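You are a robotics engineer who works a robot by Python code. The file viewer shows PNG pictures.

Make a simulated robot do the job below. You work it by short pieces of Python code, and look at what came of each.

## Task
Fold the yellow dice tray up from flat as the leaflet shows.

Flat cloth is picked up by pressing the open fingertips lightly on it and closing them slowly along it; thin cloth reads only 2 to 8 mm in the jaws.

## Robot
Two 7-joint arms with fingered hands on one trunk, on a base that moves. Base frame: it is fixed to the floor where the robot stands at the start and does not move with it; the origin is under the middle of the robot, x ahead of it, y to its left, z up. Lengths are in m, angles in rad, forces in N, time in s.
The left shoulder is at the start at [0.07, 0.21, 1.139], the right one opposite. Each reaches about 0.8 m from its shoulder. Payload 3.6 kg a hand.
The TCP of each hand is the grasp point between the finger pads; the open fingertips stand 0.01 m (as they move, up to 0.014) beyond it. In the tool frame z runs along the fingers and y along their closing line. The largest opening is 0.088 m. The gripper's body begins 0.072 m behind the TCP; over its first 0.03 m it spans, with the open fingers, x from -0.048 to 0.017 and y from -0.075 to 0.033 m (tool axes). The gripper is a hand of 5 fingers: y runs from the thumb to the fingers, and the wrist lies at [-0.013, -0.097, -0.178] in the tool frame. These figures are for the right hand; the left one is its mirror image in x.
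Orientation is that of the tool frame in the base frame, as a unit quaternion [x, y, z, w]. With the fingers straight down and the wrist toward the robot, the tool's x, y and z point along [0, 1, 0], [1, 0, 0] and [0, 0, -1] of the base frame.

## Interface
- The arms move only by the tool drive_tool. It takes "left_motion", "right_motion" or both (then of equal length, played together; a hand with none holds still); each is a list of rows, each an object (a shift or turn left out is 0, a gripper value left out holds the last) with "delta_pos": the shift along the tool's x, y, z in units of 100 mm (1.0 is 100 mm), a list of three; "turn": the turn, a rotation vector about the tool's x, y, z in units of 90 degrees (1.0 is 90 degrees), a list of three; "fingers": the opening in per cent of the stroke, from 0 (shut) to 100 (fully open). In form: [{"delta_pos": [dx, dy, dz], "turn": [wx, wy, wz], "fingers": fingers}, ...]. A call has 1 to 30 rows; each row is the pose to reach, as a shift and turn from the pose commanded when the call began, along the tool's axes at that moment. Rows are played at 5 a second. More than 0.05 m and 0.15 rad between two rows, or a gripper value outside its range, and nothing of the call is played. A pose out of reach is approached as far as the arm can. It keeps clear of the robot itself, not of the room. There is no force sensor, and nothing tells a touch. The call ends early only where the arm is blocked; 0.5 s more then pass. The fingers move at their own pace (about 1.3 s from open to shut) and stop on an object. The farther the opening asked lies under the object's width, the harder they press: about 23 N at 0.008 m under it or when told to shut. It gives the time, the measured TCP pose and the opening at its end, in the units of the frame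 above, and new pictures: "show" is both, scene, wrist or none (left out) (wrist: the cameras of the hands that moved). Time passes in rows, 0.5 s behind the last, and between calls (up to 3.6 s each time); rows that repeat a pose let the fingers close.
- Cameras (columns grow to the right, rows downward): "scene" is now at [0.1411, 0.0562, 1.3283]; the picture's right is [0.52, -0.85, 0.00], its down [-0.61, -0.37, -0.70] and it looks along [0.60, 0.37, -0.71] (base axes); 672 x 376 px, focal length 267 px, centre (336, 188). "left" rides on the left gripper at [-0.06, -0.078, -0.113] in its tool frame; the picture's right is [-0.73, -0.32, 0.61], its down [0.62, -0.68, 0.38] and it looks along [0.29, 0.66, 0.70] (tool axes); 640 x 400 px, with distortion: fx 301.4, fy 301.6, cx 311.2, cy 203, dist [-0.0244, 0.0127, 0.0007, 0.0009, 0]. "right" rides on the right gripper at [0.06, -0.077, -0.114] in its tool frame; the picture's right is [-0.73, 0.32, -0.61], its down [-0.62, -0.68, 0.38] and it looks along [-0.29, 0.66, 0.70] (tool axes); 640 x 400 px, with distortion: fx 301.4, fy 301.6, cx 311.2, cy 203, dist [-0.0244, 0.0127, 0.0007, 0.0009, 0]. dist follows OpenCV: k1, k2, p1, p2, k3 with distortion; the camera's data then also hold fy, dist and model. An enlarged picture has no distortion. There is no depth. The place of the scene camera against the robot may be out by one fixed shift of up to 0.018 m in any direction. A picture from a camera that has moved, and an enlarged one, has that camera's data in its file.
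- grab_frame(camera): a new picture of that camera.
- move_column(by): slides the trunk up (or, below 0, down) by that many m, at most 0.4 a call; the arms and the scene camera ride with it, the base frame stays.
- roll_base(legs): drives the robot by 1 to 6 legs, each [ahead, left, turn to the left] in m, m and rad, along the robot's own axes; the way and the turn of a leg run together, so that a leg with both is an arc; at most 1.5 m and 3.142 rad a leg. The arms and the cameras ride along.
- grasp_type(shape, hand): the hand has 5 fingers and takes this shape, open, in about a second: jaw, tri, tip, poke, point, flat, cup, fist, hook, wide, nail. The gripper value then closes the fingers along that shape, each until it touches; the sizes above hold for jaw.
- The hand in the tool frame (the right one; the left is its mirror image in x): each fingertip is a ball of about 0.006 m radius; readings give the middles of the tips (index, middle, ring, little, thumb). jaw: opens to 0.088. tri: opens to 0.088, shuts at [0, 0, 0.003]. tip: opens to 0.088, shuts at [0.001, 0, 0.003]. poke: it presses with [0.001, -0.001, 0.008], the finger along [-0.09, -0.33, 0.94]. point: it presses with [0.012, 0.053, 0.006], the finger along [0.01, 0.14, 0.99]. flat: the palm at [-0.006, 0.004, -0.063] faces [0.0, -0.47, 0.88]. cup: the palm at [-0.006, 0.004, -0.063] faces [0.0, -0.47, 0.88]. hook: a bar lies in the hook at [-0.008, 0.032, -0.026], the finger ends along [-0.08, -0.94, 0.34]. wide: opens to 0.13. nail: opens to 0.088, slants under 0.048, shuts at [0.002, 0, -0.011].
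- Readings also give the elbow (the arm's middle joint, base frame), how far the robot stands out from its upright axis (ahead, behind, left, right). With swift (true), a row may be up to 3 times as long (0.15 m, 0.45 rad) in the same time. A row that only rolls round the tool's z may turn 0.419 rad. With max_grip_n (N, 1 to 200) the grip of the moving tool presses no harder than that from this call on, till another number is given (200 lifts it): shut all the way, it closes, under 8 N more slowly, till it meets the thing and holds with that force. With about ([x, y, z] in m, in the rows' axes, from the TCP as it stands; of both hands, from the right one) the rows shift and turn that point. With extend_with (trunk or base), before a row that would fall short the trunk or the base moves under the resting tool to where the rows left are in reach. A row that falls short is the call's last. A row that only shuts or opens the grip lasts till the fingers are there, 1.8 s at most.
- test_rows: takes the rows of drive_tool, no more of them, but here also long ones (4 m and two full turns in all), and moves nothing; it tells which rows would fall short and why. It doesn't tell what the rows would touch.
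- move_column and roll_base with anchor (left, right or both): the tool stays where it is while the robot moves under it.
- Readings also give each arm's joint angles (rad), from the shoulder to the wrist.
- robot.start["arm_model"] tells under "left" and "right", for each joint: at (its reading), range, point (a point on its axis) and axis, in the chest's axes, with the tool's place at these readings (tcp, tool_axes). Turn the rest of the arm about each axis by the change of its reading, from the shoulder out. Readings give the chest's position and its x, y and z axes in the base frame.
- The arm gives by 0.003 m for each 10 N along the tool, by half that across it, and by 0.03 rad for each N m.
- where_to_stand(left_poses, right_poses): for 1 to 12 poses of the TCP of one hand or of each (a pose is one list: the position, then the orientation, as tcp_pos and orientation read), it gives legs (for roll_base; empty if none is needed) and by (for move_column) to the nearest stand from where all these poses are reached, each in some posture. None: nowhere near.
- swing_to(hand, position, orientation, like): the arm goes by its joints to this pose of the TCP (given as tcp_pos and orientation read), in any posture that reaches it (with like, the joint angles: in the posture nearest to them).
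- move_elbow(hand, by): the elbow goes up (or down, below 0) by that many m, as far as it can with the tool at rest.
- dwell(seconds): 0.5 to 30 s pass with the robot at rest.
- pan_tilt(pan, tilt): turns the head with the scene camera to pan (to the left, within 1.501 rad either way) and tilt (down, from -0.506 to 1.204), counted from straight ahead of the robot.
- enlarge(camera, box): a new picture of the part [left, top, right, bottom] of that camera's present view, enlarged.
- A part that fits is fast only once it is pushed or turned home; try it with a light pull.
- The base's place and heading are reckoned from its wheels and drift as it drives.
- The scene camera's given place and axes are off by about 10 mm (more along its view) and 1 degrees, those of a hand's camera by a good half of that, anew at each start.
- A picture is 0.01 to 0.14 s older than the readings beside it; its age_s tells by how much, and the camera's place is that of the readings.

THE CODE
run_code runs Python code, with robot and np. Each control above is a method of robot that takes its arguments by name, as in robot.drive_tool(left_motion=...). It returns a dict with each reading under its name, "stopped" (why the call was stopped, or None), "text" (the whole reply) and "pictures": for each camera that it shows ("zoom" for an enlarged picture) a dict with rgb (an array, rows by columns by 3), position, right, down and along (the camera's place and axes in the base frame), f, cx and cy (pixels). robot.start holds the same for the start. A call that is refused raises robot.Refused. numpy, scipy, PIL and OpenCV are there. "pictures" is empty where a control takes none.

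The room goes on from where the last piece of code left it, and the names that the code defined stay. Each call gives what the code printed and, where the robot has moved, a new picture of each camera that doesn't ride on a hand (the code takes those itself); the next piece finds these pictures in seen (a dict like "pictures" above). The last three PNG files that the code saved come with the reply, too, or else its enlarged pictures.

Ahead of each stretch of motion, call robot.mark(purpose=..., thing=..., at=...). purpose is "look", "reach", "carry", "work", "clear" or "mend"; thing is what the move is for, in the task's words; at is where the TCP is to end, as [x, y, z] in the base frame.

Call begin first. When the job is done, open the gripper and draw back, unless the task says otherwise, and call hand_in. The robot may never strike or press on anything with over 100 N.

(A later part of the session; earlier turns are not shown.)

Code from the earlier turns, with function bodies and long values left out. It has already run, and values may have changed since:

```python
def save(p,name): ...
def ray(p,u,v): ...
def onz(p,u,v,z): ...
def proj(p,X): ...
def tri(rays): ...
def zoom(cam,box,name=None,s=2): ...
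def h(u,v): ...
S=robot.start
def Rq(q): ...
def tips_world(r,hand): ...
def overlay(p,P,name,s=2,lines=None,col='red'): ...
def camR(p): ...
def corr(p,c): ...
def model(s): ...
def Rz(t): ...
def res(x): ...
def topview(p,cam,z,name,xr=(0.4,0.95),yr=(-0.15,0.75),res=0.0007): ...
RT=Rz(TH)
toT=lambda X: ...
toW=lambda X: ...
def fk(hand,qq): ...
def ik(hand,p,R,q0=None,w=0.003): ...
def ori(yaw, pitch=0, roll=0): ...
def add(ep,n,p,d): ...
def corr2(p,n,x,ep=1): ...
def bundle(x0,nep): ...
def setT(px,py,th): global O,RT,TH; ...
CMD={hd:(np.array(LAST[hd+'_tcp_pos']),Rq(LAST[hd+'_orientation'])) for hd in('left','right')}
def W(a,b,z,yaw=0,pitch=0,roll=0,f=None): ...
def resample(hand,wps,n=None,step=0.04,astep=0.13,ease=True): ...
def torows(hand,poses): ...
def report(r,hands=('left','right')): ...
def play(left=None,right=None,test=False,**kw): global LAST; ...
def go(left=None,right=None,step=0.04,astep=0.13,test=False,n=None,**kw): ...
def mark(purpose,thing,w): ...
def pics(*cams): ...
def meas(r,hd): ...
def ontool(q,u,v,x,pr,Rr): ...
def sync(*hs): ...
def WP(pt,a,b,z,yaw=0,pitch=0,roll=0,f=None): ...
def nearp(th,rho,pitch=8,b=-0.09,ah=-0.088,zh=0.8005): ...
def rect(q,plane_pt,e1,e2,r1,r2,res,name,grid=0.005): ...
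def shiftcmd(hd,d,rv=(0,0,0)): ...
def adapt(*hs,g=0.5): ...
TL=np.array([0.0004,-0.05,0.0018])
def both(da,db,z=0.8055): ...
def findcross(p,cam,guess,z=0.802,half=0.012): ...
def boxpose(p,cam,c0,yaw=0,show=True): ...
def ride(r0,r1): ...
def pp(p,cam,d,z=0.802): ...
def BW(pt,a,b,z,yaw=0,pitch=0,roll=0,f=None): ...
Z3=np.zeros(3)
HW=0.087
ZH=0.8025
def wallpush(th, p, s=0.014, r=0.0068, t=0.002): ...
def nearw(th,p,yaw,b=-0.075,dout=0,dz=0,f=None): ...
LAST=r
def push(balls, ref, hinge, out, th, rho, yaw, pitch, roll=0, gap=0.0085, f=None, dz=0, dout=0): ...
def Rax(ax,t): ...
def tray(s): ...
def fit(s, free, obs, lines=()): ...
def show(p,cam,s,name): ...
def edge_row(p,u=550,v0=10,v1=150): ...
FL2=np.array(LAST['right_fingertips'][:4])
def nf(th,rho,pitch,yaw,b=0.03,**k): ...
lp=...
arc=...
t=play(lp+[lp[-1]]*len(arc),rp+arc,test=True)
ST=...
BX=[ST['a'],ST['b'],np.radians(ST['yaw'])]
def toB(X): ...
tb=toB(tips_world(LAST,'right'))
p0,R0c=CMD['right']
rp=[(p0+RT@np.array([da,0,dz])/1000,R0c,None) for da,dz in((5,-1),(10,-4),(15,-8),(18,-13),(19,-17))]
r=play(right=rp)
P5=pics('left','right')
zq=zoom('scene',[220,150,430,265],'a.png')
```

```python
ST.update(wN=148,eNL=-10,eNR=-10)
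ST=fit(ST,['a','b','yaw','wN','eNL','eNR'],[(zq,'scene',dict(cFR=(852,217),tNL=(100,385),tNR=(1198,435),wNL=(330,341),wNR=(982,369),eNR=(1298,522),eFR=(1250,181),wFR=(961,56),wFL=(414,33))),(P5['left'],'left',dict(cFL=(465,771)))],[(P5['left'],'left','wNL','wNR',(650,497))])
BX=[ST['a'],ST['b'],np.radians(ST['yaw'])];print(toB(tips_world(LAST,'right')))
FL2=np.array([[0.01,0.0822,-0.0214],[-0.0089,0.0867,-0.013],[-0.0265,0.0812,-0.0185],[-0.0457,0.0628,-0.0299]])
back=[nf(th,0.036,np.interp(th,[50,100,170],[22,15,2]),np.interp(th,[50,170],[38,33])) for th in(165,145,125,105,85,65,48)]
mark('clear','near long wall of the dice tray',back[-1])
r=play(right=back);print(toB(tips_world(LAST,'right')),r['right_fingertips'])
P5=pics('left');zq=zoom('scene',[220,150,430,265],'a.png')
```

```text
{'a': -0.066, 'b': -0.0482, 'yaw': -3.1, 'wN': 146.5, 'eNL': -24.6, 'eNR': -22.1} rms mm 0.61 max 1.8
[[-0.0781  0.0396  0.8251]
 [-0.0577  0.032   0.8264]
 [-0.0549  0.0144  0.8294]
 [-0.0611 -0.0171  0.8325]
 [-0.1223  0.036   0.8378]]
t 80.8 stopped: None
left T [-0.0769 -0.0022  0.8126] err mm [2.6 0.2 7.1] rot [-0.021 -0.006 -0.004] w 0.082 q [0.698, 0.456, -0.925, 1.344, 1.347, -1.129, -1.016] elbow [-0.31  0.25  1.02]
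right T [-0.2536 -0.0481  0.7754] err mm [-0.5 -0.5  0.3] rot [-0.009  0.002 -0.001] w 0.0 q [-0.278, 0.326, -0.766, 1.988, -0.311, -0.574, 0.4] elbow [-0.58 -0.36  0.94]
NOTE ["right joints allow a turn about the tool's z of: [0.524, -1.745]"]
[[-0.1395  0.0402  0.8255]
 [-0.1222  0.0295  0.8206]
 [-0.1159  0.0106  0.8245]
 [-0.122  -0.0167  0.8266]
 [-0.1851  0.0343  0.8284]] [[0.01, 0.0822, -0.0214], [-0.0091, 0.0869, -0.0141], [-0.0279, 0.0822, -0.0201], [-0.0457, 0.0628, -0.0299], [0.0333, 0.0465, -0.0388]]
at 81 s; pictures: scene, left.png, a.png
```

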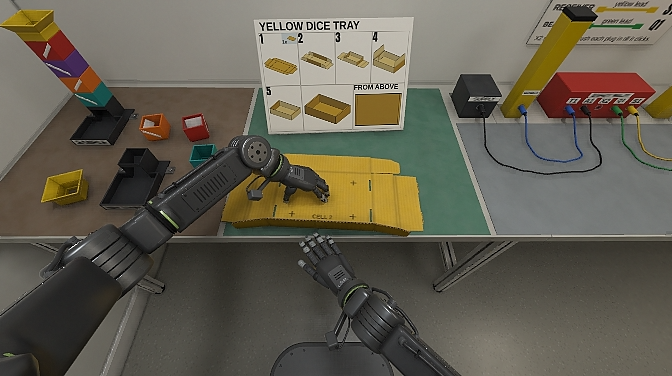

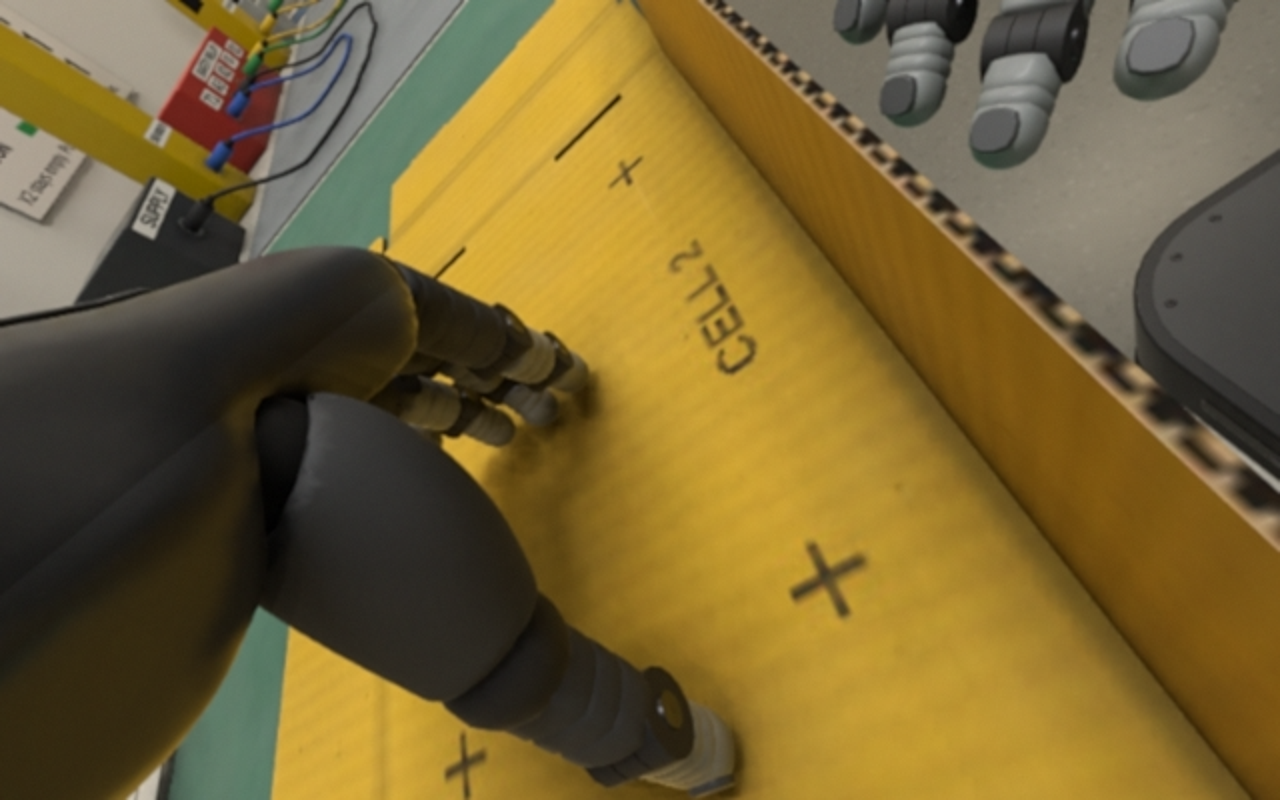

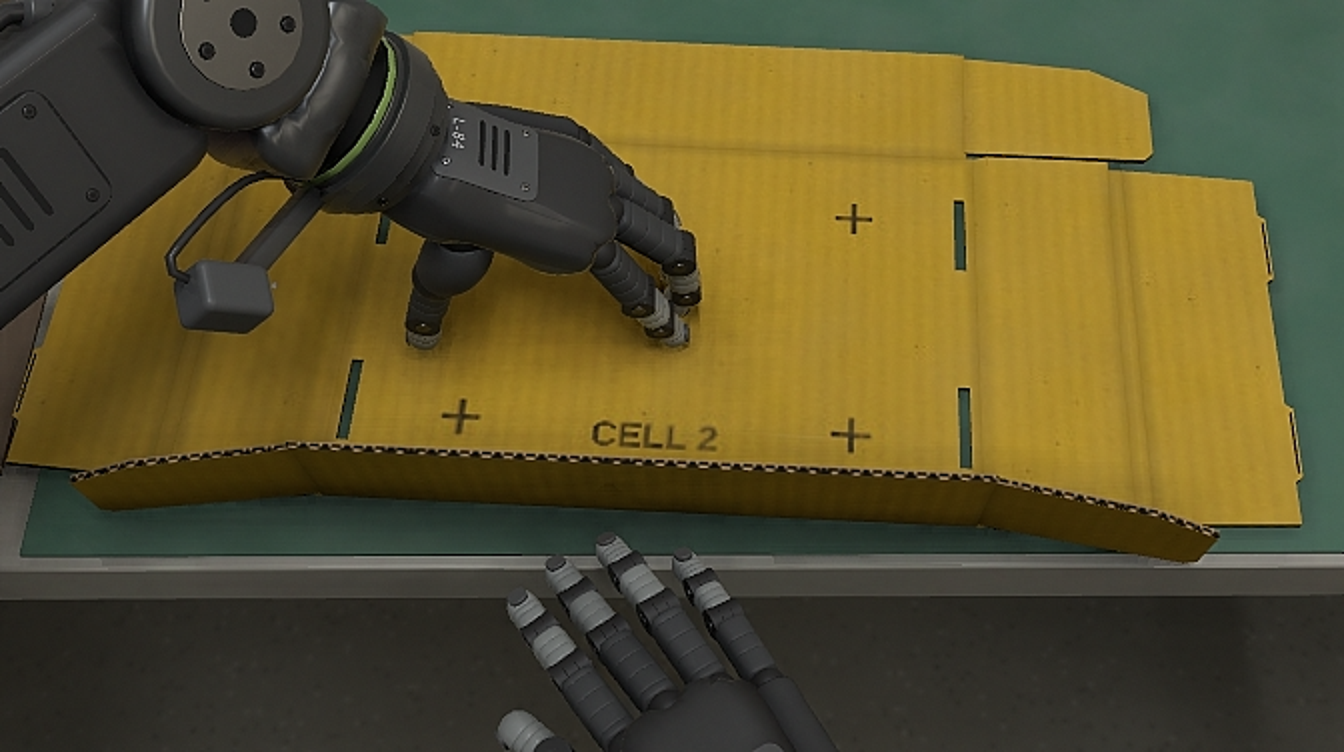

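```python
ST.update(wN=82,eNL=-10,eNR=-10)
ST=fit(ST,['a','b','yaw','wN','eNL','eNR'],[(zq,'scene',dict(cFR=(854,218),cNL=(461,415),cNR=(851,435),tNL=(71,474),tNR=(1220,531),wNL=(291,442),wNR=(999,477),eNR=(1302,525),eFR=(1253,182),wFR=(963,56),wFL=(414,33))),(P5['left'],'left',dict(cFL=(465,764),cNL=(828,579),cNR=(626,172)))],[(P5['left'],'left','wNL','wNR',(1000,281))])
BX=[ST['a'],ST['b'],np.radians(ST['yaw'])]
zq=zoom('scene',[220,150,430,265]);show(zq,'scene',ST,'a.png')
zq3=zoom('scene',[360,205,430,245],'b.png')
```

```text
{'a': -0.0664, 'b': -0.0488, 'yaw': -3.1, 'wN': 82.3, 'eNL': -6.9, 'eNR': -7.4} rms mm 0.42 max 1.4
at 83 s; pictures: a.png, b.png
```

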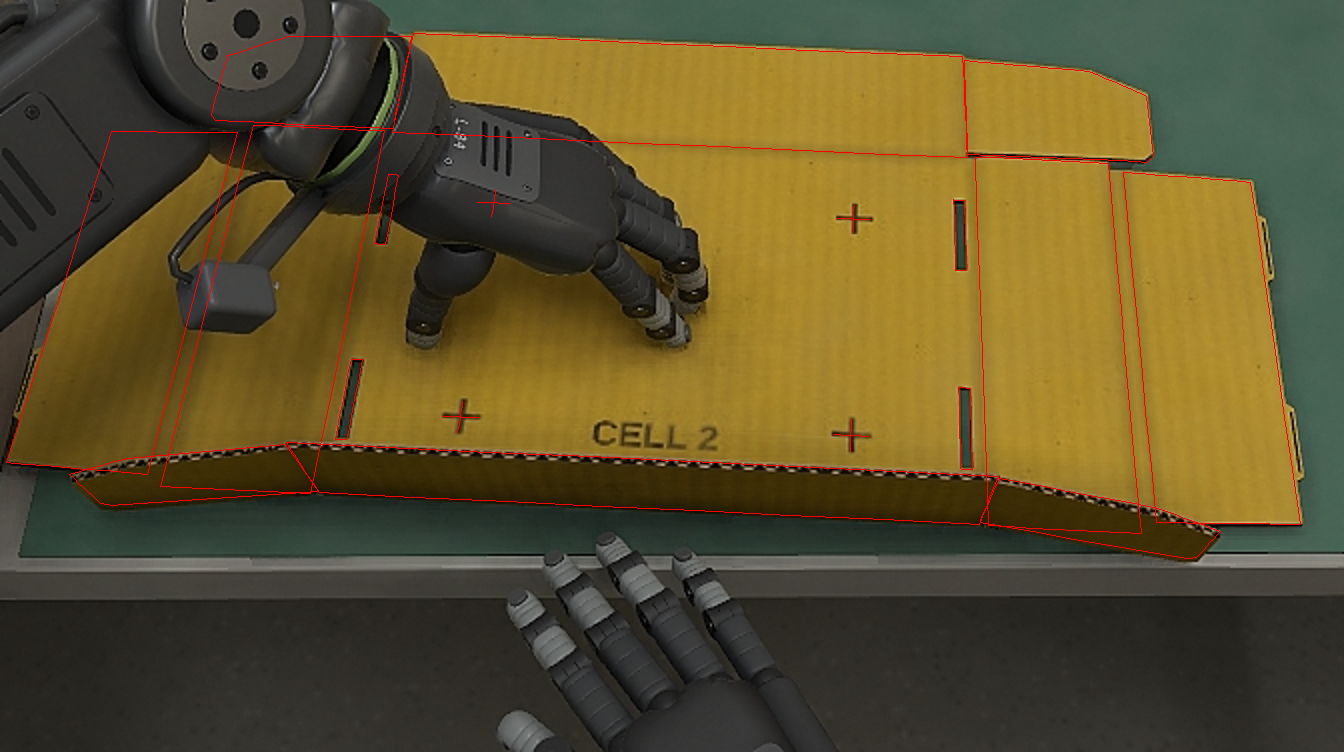

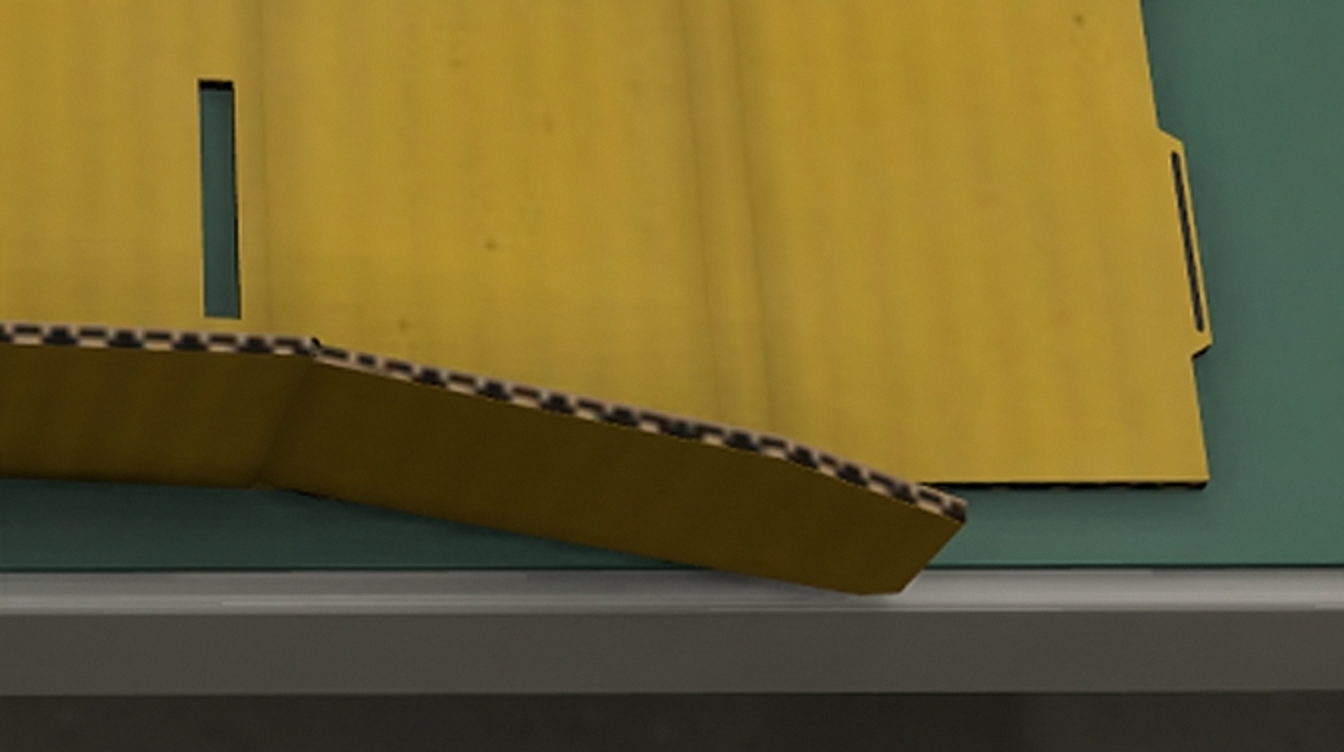

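```python
IL=np.array([-0.0049,0.0493,0.0014]);LT=np.array(S['left_fingertips'])
for yw in(-90,-92):
    print(yw,((LT-TL)@ori(yw,10,-12).T).round(4)[:4])
adapt('right',g=0.5)
HK=np.array([-0.009,0.03,-0.01])
l0=CMD['left']
L=[(l0[0]+[0,0,0.016],l0[1],None),WP(TL,-0.125,0.005,0.818,-90,10,-12)]
Rw=[W(-0.24,-0.13,0.87,35,15),W(-0.10,-0.17,0.92,20,-5),WP(HK,0.05,-0.10,0.865,0,-25)]
t=go(L,Rw,test=True)
```

```text
-90 [[-0.0051 -0.0975  0.0187]
 [ 0.0081 -0.0994  0.015 ]
 [ 0.0223 -0.0989  0.0142]
 [ 0.0379 -0.0951  0.0274]]
-92 [[-0.0085 -0.0973  0.0187]
 [ 0.0046 -0.0996  0.015 ]
 [ 0.0189 -0.0997  0.0142]
 [ 0.0346 -0.0964  0.0274]]
every row is in reach
left fingertips at the last pose, as now bent (base frame): [[0.547, 0.166, 0.834], [0.562, 0.163, 0.831], [0.574, 0.17, 0.83], [0.589, 0.178, 0.843], [0.53, 0.263, 0.818]]
right fingertips at the last pose, as now bent (base frame): [[0.768, 0.229, 0.854], [0.773, 0.21, 0.845], [0.777, 0.192, 0.853], [0.768, 0.171, 0.87], [0.739, 0.246, 0.885]]
at 83 s; pictures: scene
```

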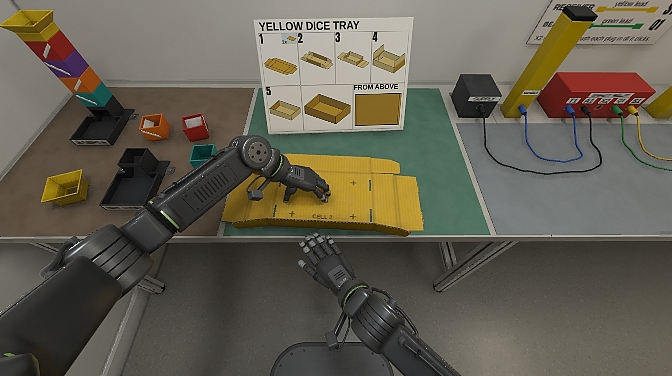

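```python
L=[(l0[0]+[0,0,0.014],l0[1],None),WP(TL,-0.115,0.005,0.817,-89,10,-12),WP(TL,-0.135,0.005,0.8135,-89,10,-12)]
Rw=[W(-0.262,-0.13,0.87,35,15),W(-0.10,-0.18,0.92,20,-5),WP(HK,0.055,-0.105,0.865,0,-25)]
mark('reach','far long wall of the dice tray',Rw[-1])
r=go(L,Rw);adapt('left','right',g=0.6)
r=robot.grasp_type(shape='hook',hand='right');LAST=r
w=WP(TL,-0.1985,0.005,0.8135,-89,10,-12)
mark('carry','yellow dice tray',w)
r=go([w],step=0.016);print(r['right_fingertips'],toT(tips_world(r,'left')))
P5=pics('left','right');zq=zoom('scene',[220,165,430,280],'a.png')
```

```text
t 86.9 stopped: None
left T [-0.1321 -0.043   0.8232] err mm [ 2.1  0.9 -0.8] rot [0.009 0.008 0.003] w 0.0808 q [0.663, 0.449, -0.949, 1.393, 1.56, -1.18, -0.977] elbow [-0.32  0.25  1.01]
right T [ 0.0222 -0.0972  0.8677] err mm [-1.4 -1.2 -0.9] rot [ 0.005 -0.002 -0.   ] w 0.0 q [1.203, 0.11, -1.393, 0.866, 1.056, -1.276, 0.78] elbow [-0.22 -0.28  1.12]
NOTE ["left joints allow a turn about the tool's z of: [0.873, -1.571]", "right joints allow a turn about the tool's z of: [0.524, -0.873]"]
t 89.7 stopped: None
left T [-0.1974 -0.0432  0.8226] err mm [ 0.3  0.7 -1.4] rot [ 0.004  0.002 -0.002] w 0.0824 q [0.55, 0.578, -0.99, 1.681, 1.497, -1.089, -0.841] elbow [-0.36  0.29  1.01]
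right T [ 0.022  -0.0973  0.8675] err mm [-0.7 -0.6 -0.6] rot [0.001 0.001 0.   ] w 0.0398 q [1.204, 0.11, -1.393, 0.866, 1.058, -1.278, 0.78] elbow [-0.22 -0.29  1.12]
NOTE ["left joints allow a turn about the tool's z of: [2.269, -1.396]"]
[[0.0064, 0.0286, -0.014], [-0.0085, 0.0313, -0.0075], [-0.0229, 0.0264, -0.013], [-0.039, 0.018, -0.0265], [0.0412, 0.0404, -0.0348]] [[-0.2017 -0.0919  0.8306]
 [-0.1885 -0.0932  0.8275]
 [-0.1743 -0.0929  0.8261]
 [-0.1587 -0.0888  0.8392]
 [-0.1986  0.0055  0.8128]]
at 90 s; pictures: scene, left.png, right.png, a.png
```

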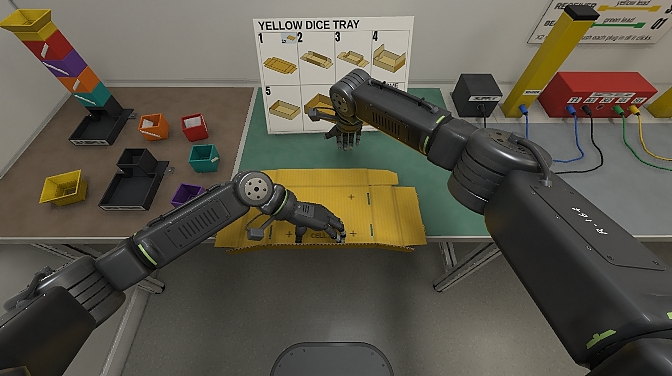

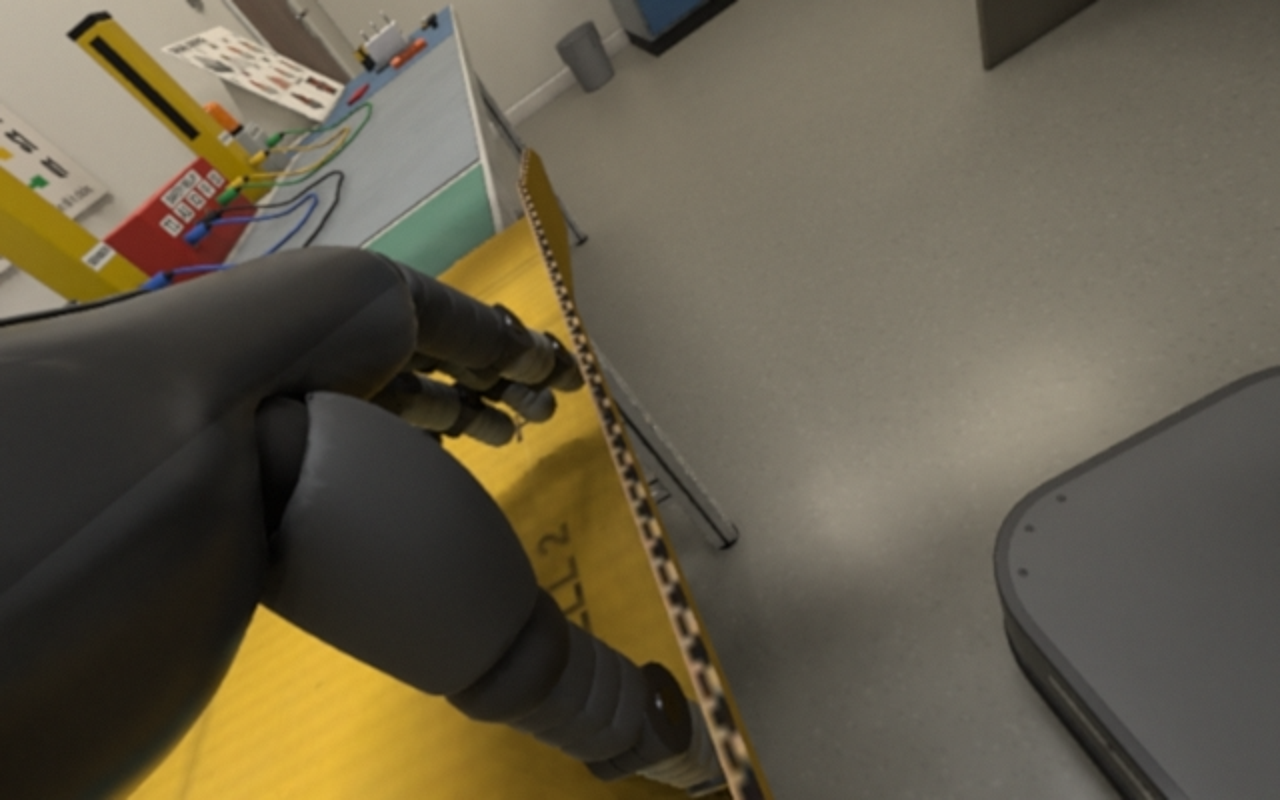

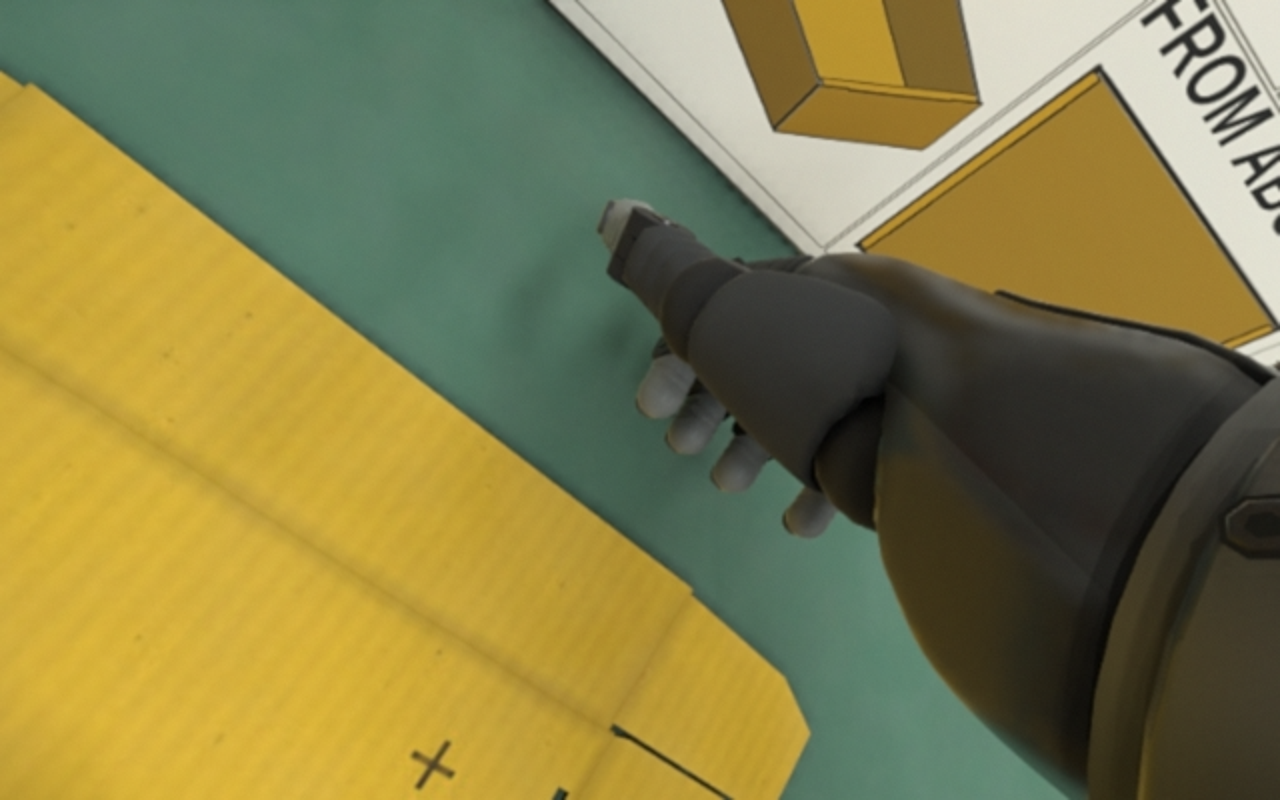

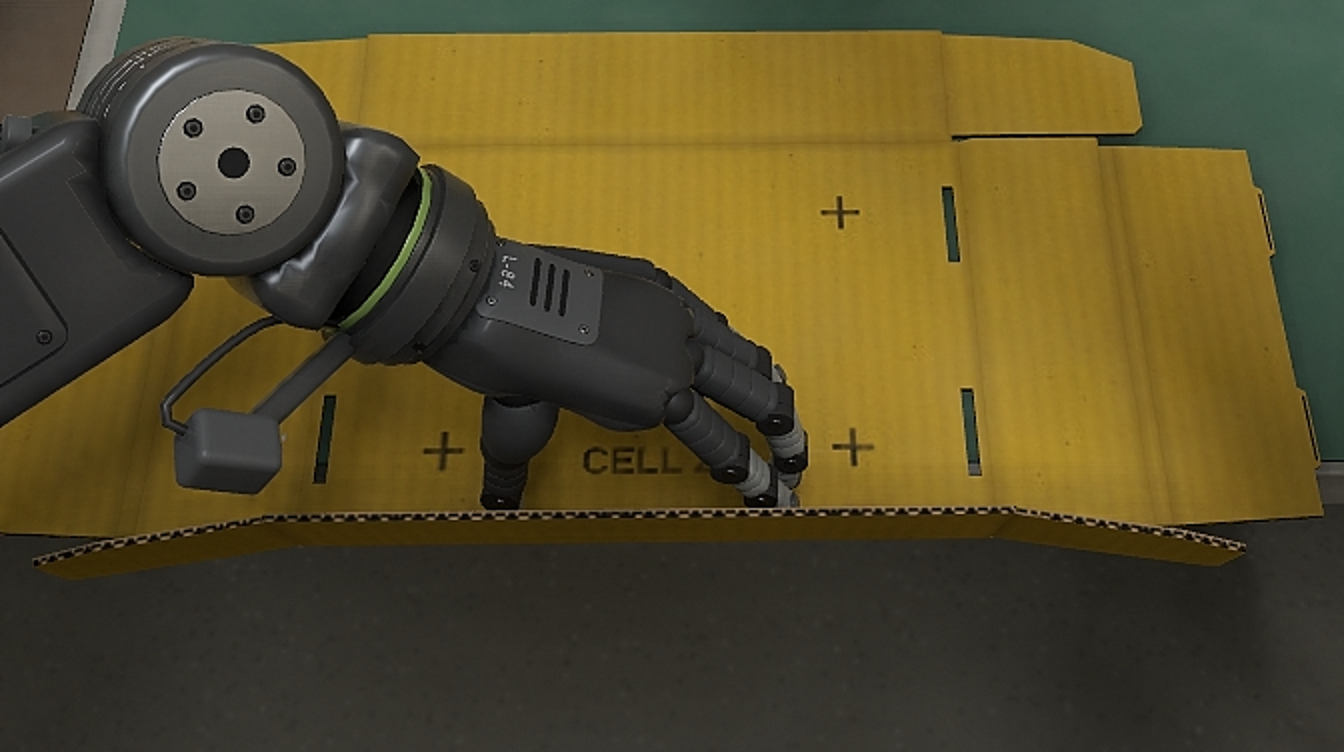

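```python
ST.update(a=-0.118,yaw=0)
ST=fit(ST,['a','b','z','yaw','wN'],[(zq,'scene',dict(cFR=(840,212),cNL=(444,451),cNR=(852,447),tNL=(34,561),tNR=(1246,546),wNL=(266,516),wNR=(1016,506),eNR=(1323,515),eFR=(1246,150),wFR=(941,31),wFL=(369,35))),(P5['right'],'right',dict(cFR=(433,765),wFR=(692,587),wFL=(32,84)))])
BX=[ST['a'],ST['b'],np.radians(ST['yaw'])]
HOOK=np.array(LAST['right_fingertips']);print(((HOOK-HOOK[1])@ori(0,-15,17).T))
adapt('left','right',g=0.5)
rp=resample('right',[BW(HOOK[1],0.16,-0.04,0.825,0,-15,17),BW(HOOK[1],0.158,-0.04,0.8105,0,-15,17)],5)
lp=[WP(TL,-0.198,0.005,z,-89,10,-12) for z in(0.811,0.809,0.8075,0.806,0.8052)]
mark('work','yellow dice tray',lp[-1])
r=play(lp,rp);print(toB(tips_world(r,'right')),toT(tips_world(r,'left')))
P5=pics('right');zq=zoom('scene',[220,150,430,265],'a.png')
```

```text
{'a': -0.1148, 'b': -0.0447, 'z': 0.8002, 'yaw': 0.6, 'wN': 78.3} rms mm 0.64 max 1.4
[[ 0.0001  0.0123  0.0109]
 [ 0.      0.      0.    ]
 [-0.0045 -0.0154  0.0023]
 [-0.0105 -0.0347  0.0124]
 [ 0.0193  0.0395  0.0369]]
t 92.2 stopped: None
left T [-0.1963 -0.0438  0.8155] err mm [ 0.8  0.1 -0.2] rot [ 0.008 -0.001 -0.002] w 0.0816 q [0.545, 0.567, -0.993, 1.656, 1.494, -1.082, -0.859] elbow [-0.36  0.29  1.  ]
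right T [ 0.0122 -0.0714  0.8161] err mm [0.1 1.6 2. ] rot [-0.005  0.003  0.002] w 0.0398 q [1.031, 0.251, -1.388, 1.084, 0.93, -0.923, 1.025] elbow [-0.25 -0.33  1.08]
NOTE ["left joints allow a turn about the tool's z of: [1.222, -1.396]", "right joints allow a turn about the tool's z of: [0.873, -1.047]"]
[[ 0.1583 -0.026   0.8233]
 [ 0.1582 -0.0384  0.8125]
 [ 0.1537 -0.0537  0.8149]
 [ 0.1478 -0.073   0.8251]
 [ 0.1775  0.0014  0.8491]] [[-0.2007 -0.0926  0.8233]
 [-0.1874 -0.0939  0.8203]
 [-0.1732 -0.0935  0.8188]
 [-0.1577 -0.0895  0.8321]
 [-0.1975  0.0048  0.8059]]
at 92 s; pictures: scene, right.png, a.png
```

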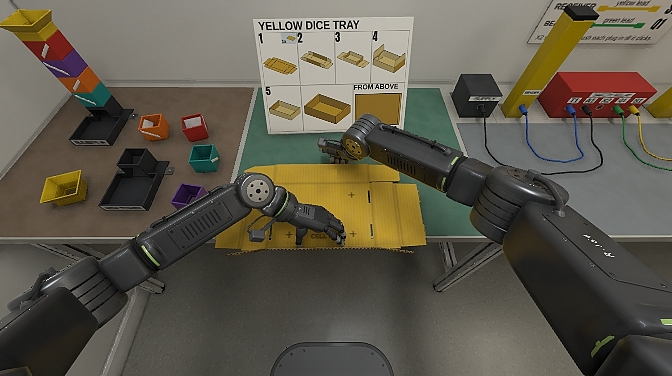

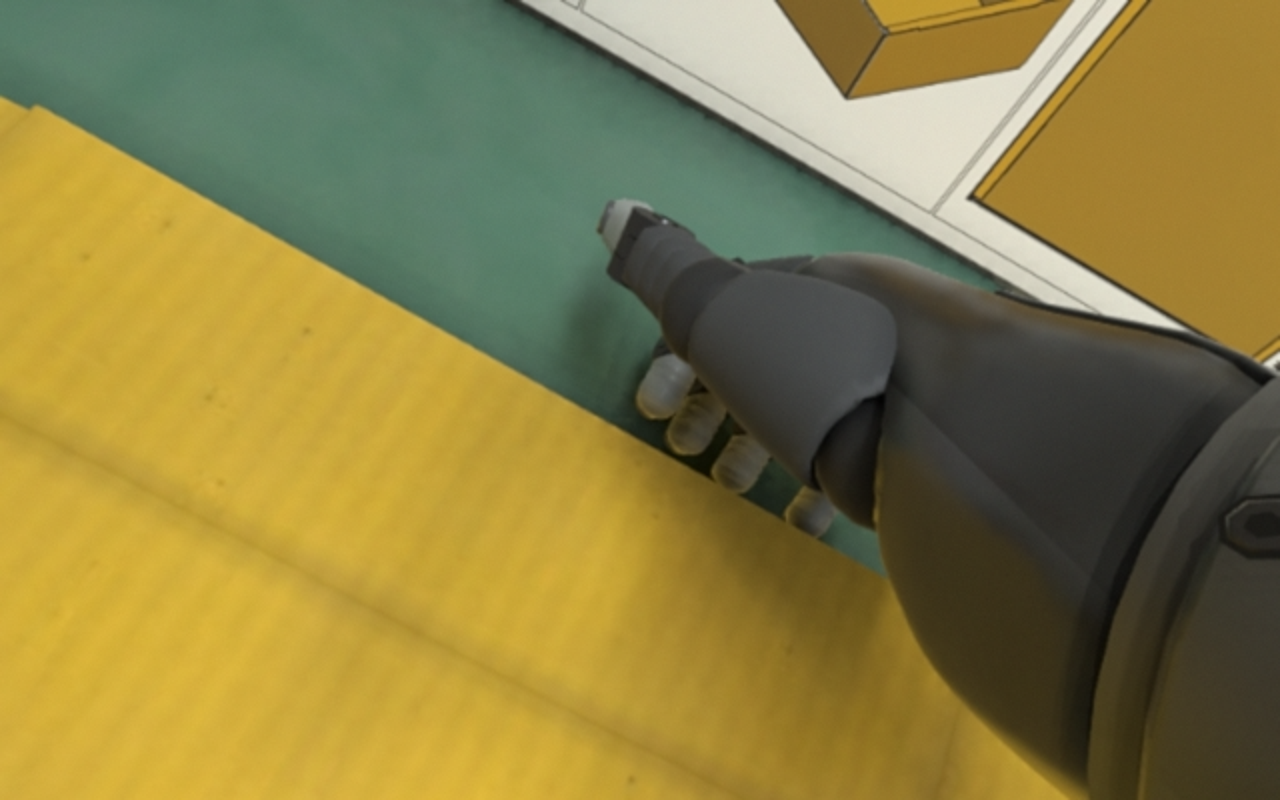

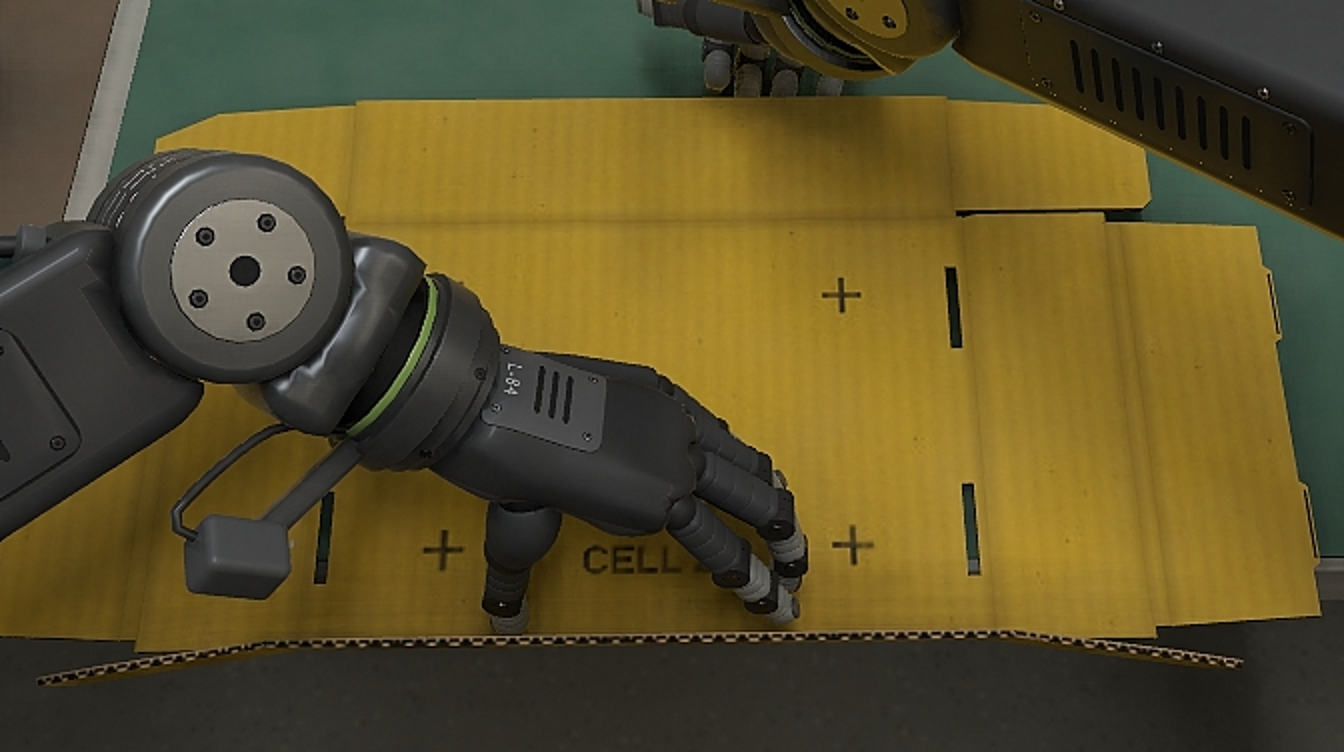

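```python
ST.update(ta=-6,z=0.81)
ST=fit(ST,['a','b','z','yaw','ta','wN'],[(zq,'scene',dict(cFR=(841,295),cNL=(443,550),cNR=(852,545),tNL=(38,680),tNR=(1243,661),wNL=(268,642),wNR=(1013,630),eNR=(1320,615),eFR=(1257,227),wFR=(947,96),wFL=(356,101))),(P5['right'],'right',dict(wFL=(37,105)))],[(P5['right'],'right','wFL','wFR',(600,418))])
P_,_=tray(ST);print(toB(P_['wFL']),toB(P_['wFR']))
```

```text
{'a': -0.1167, 'b': -0.0446, 'z': 0.8078, 'yaw': 0.8, 'ta': -7.5, 'wN': 79.0} rms mm 0.67 max 1.4
[0.1407 0.126  0.8267] [ 0.1414 -0.125   0.8267]
at 92 s; pictures: none, as the robot has not moved
```

```python
BX=[-0.1155,-0.0446,np.radians(0.7)]
lp=[WP(TL,-0.198,0.005,z,-89,10,-12) for z in(0.8042,0.8035,0.8035,0.8035,0.8035)]
rp=[BW(HOOK[1],a,-0.04,0.8105,0,-15,17) for a in(0.158,0.157,0.15,0.139,0.129)]
mark('reach','far long wall of the dice tray',rp[-1])
r=play(lp,rp);print(toB(tips_world(r,'right')),toT(tips_world(r,'left')))
P5=pics('right');zq=zoom('scene',[220,150,430,265],'a.png')
```

```text
t 93.9 stopped: None
left T [-0.1979 -0.0439  0.8139] err mm [-0.7  0.  -0.1] rot [ 0.006  0.002 -0.004] w 0.0793 q [0.538, 0.569, -0.995, 1.656, 1.494, -1.079, -0.864] elbow [-0.36  0.28  1.  ]
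right T [-0.0162 -0.0724  0.8151] err mm [1.4 0.7 1. ] rot [ 0.002  0.001 -0.002] w 0.0398 q [0.997, 0.323, -1.395, 1.262, 0.853, -0.963, 1.141] elbow [-0.26 -0.35  1.07]
NOTE ["left joints allow a turn about the tool's z of: [1.222, -1.396]", "right joints allow a turn about the tool's z of: [1.222, -1.396]"]
[[ 0.1305 -0.0271  0.8224]
 [ 0.1304 -0.0394  0.8115]
 [ 0.1259 -0.0548  0.8137]
 [ 0.1199 -0.0741  0.8238]
 [ 0.1498  0.0001  0.8484]] [[-0.2023 -0.0926  0.8219]
 [-0.1891 -0.094   0.8187]
 [-0.1749 -0.0936  0.8173]
 [-0.1593 -0.0896  0.8305]
 [-0.1993  0.0016  0.8049]]
at 94 s; pictures: scene, right.png, a.png
```

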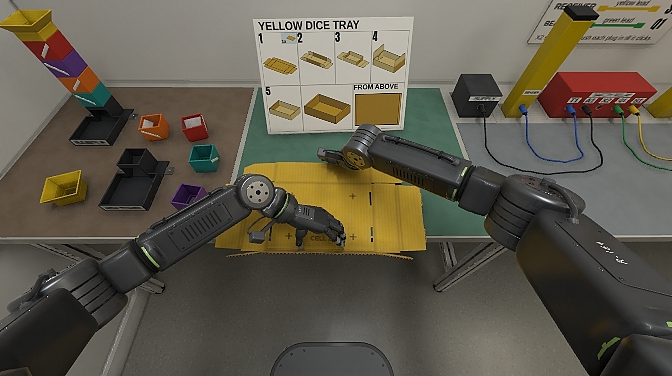

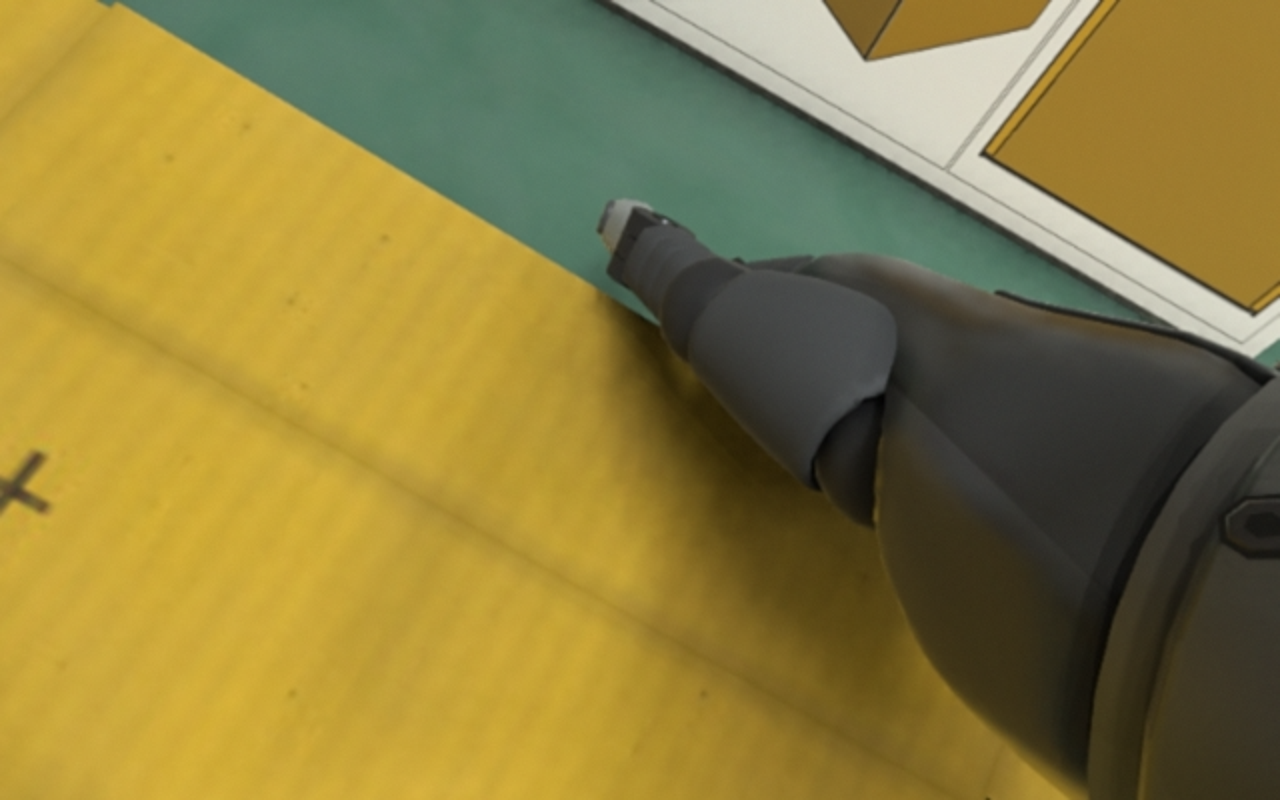

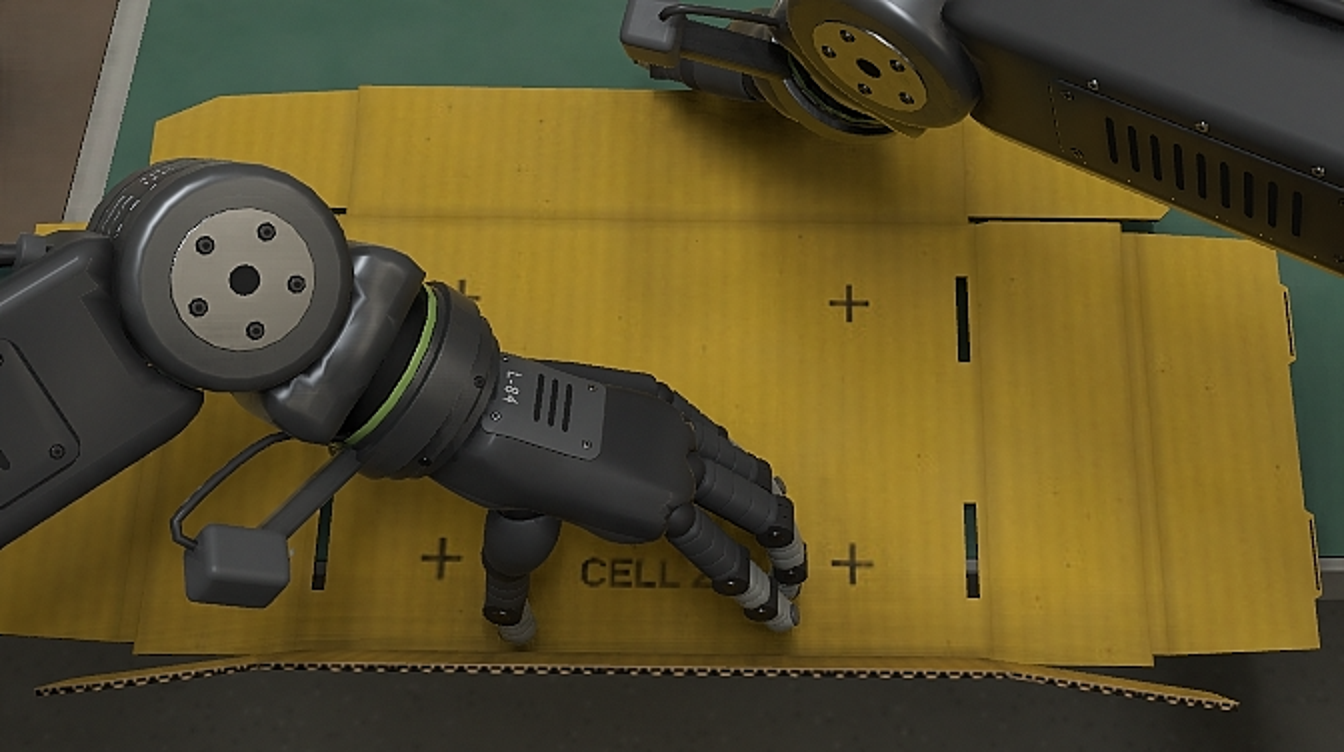

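```python
ST=fit(ST,['a','b','z','yaw','ta','tb','wN'],[(zq,'scene',dict(cFR=(849,303),cNL=(441,558),cNR=(852,564),tNL=(36,690),tNR=(1239,703),eNR=(1319,648),wFL=(359,86))),(P5['right'],'right',dict(wFL=(118,3),cFL=(12,489)))],[(P5['right'],'right','wFL','wFR',(590,285))])
P_,_=tray(ST);print(toB(P_['wFL']),toB(P_['wFR']))
zq=zoom('scene',[220,150,430,265]);show(zq,'scene',ST,'a.png')
```

```text
{'a': -0.1226, 'b': -0.0452, 'z': 0.8119, 'yaw': -0.8, 'ta': -12.3, 'tb': 0.0, 'wN': 78.1} rms mm 0.46 max 0.9
[0.137  0.1213 0.8426] [ 0.1306 -0.1296  0.8425]
at 96 s; pictures: a.png
```

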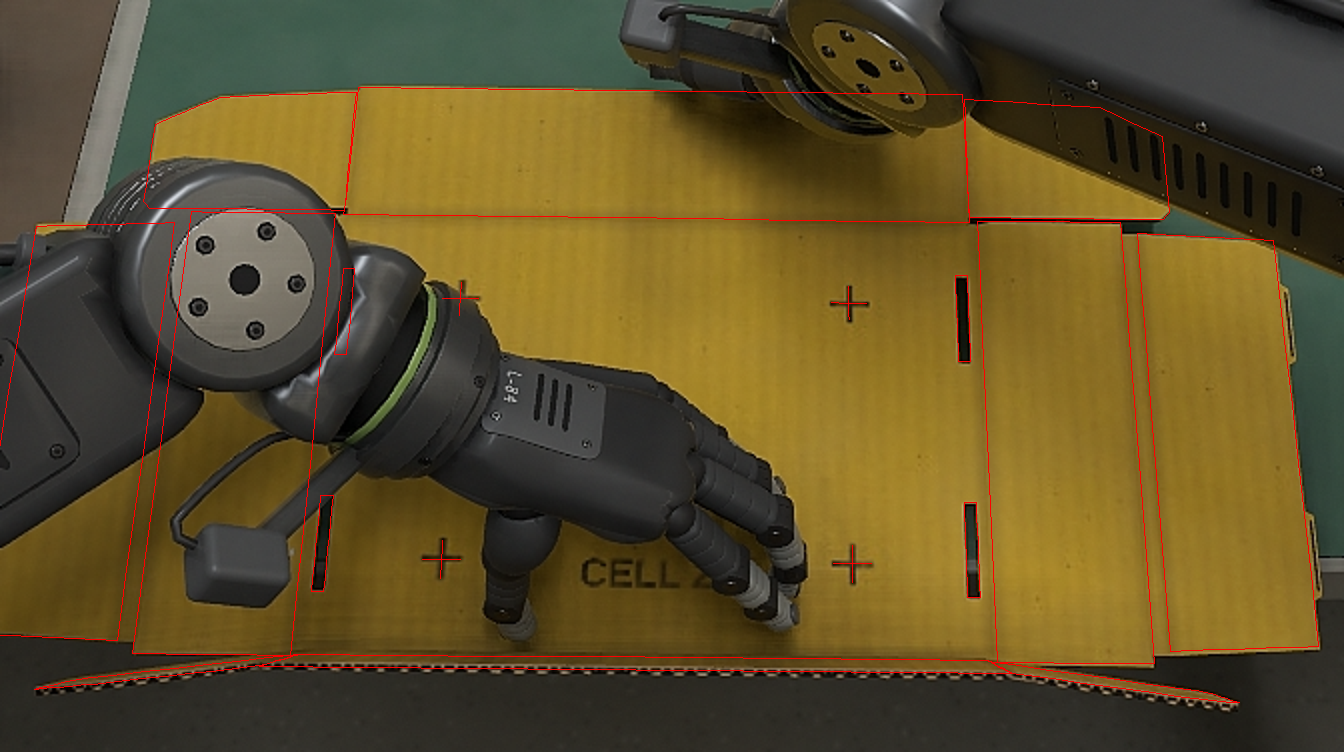

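```python
BX=[-0.1214,-0.0452,np.radians(-0.8)]
print(toB(tips_world(LAST,'right')))
lp=[WP(TL,-0.198,0.005,z,-89,10,-12) for z in(0.8065,0.811)]+[BW(Z3,-0.062,0.018,0.832,-89,7,-8),BW(Z3,-0.036,0.04,0.834,-89.5,3,-3),BW(Z3,-0.012,0.055,0.828,-90)]+[BW(Z3,-0.010,0.055,z,-90) for z in(0.819,0.813,0.808,0.8035)]
r0c=CMD['right']
rp=[r0c+(None,)]*6+[(r0c[0]-RT[:,0]*d,r0c[1],None) for d in(0.001,0.003,0.005)]
mark('work','far long wall of the dice tray',lp[-1])
r=play(lp,rp);print(toB(tips_world(r,'right')),toB(tips_world(r,'left')))
P5=pics('left','right');zq=zoom('scene',[220,150,430,265],'a.png')
```

```text
[[ 0.1371 -0.0229  0.8224]
 [ 0.1372 -0.0353  0.8115]
 [ 0.1332 -0.0508  0.8137]
 [ 0.1276 -0.0703  0.8238]
 [ 0.1556  0.0047  0.8484]]
t 98.9 stopped: None
left T [-0.1295  0.0088  0.8135] err mm [ 1.2 -1.2 10. ] rot [-0.026 -0.011 -0.006] w 0.0863 q [0.634, 0.607, -0.988, 1.585, 1.377, -1.086, -0.974] elbow [-0.34  0.3   1.02]
right T [-0.0218 -0.0722  0.8145] err mm [0.8 0.9 0.4] rot [0.007 0.008 0.001] w 0.0398 q [0.99, 0.333, -1.393, 1.276, 0.859, -0.96, 1.138] elbow [-0.26 -0.35  1.07]
NOTE ["left joints allow a turn about the tool's z of: [1.571, -1.92]", "right joints allow a turn about the tool's z of: [1.222, -1.396]"]
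[[ 0.1315 -0.0228  0.8216]
 [ 0.1316 -0.0351  0.8106]
 [ 0.1276 -0.0506  0.8128]
 [ 0.1239 -0.0693  0.8205]
 [ 0.1501  0.0047  0.8477]] [[-0.014   0.0046  0.8133]
 [-0.0007  0.0037  0.8129]
 [ 0.0138  0.0038  0.8147]
 [ 0.026   0.0057  0.8314]
 [-0.0082  0.105   0.8117]]
at 99 s; pictures: scene, left.png, right.png, a.png
```

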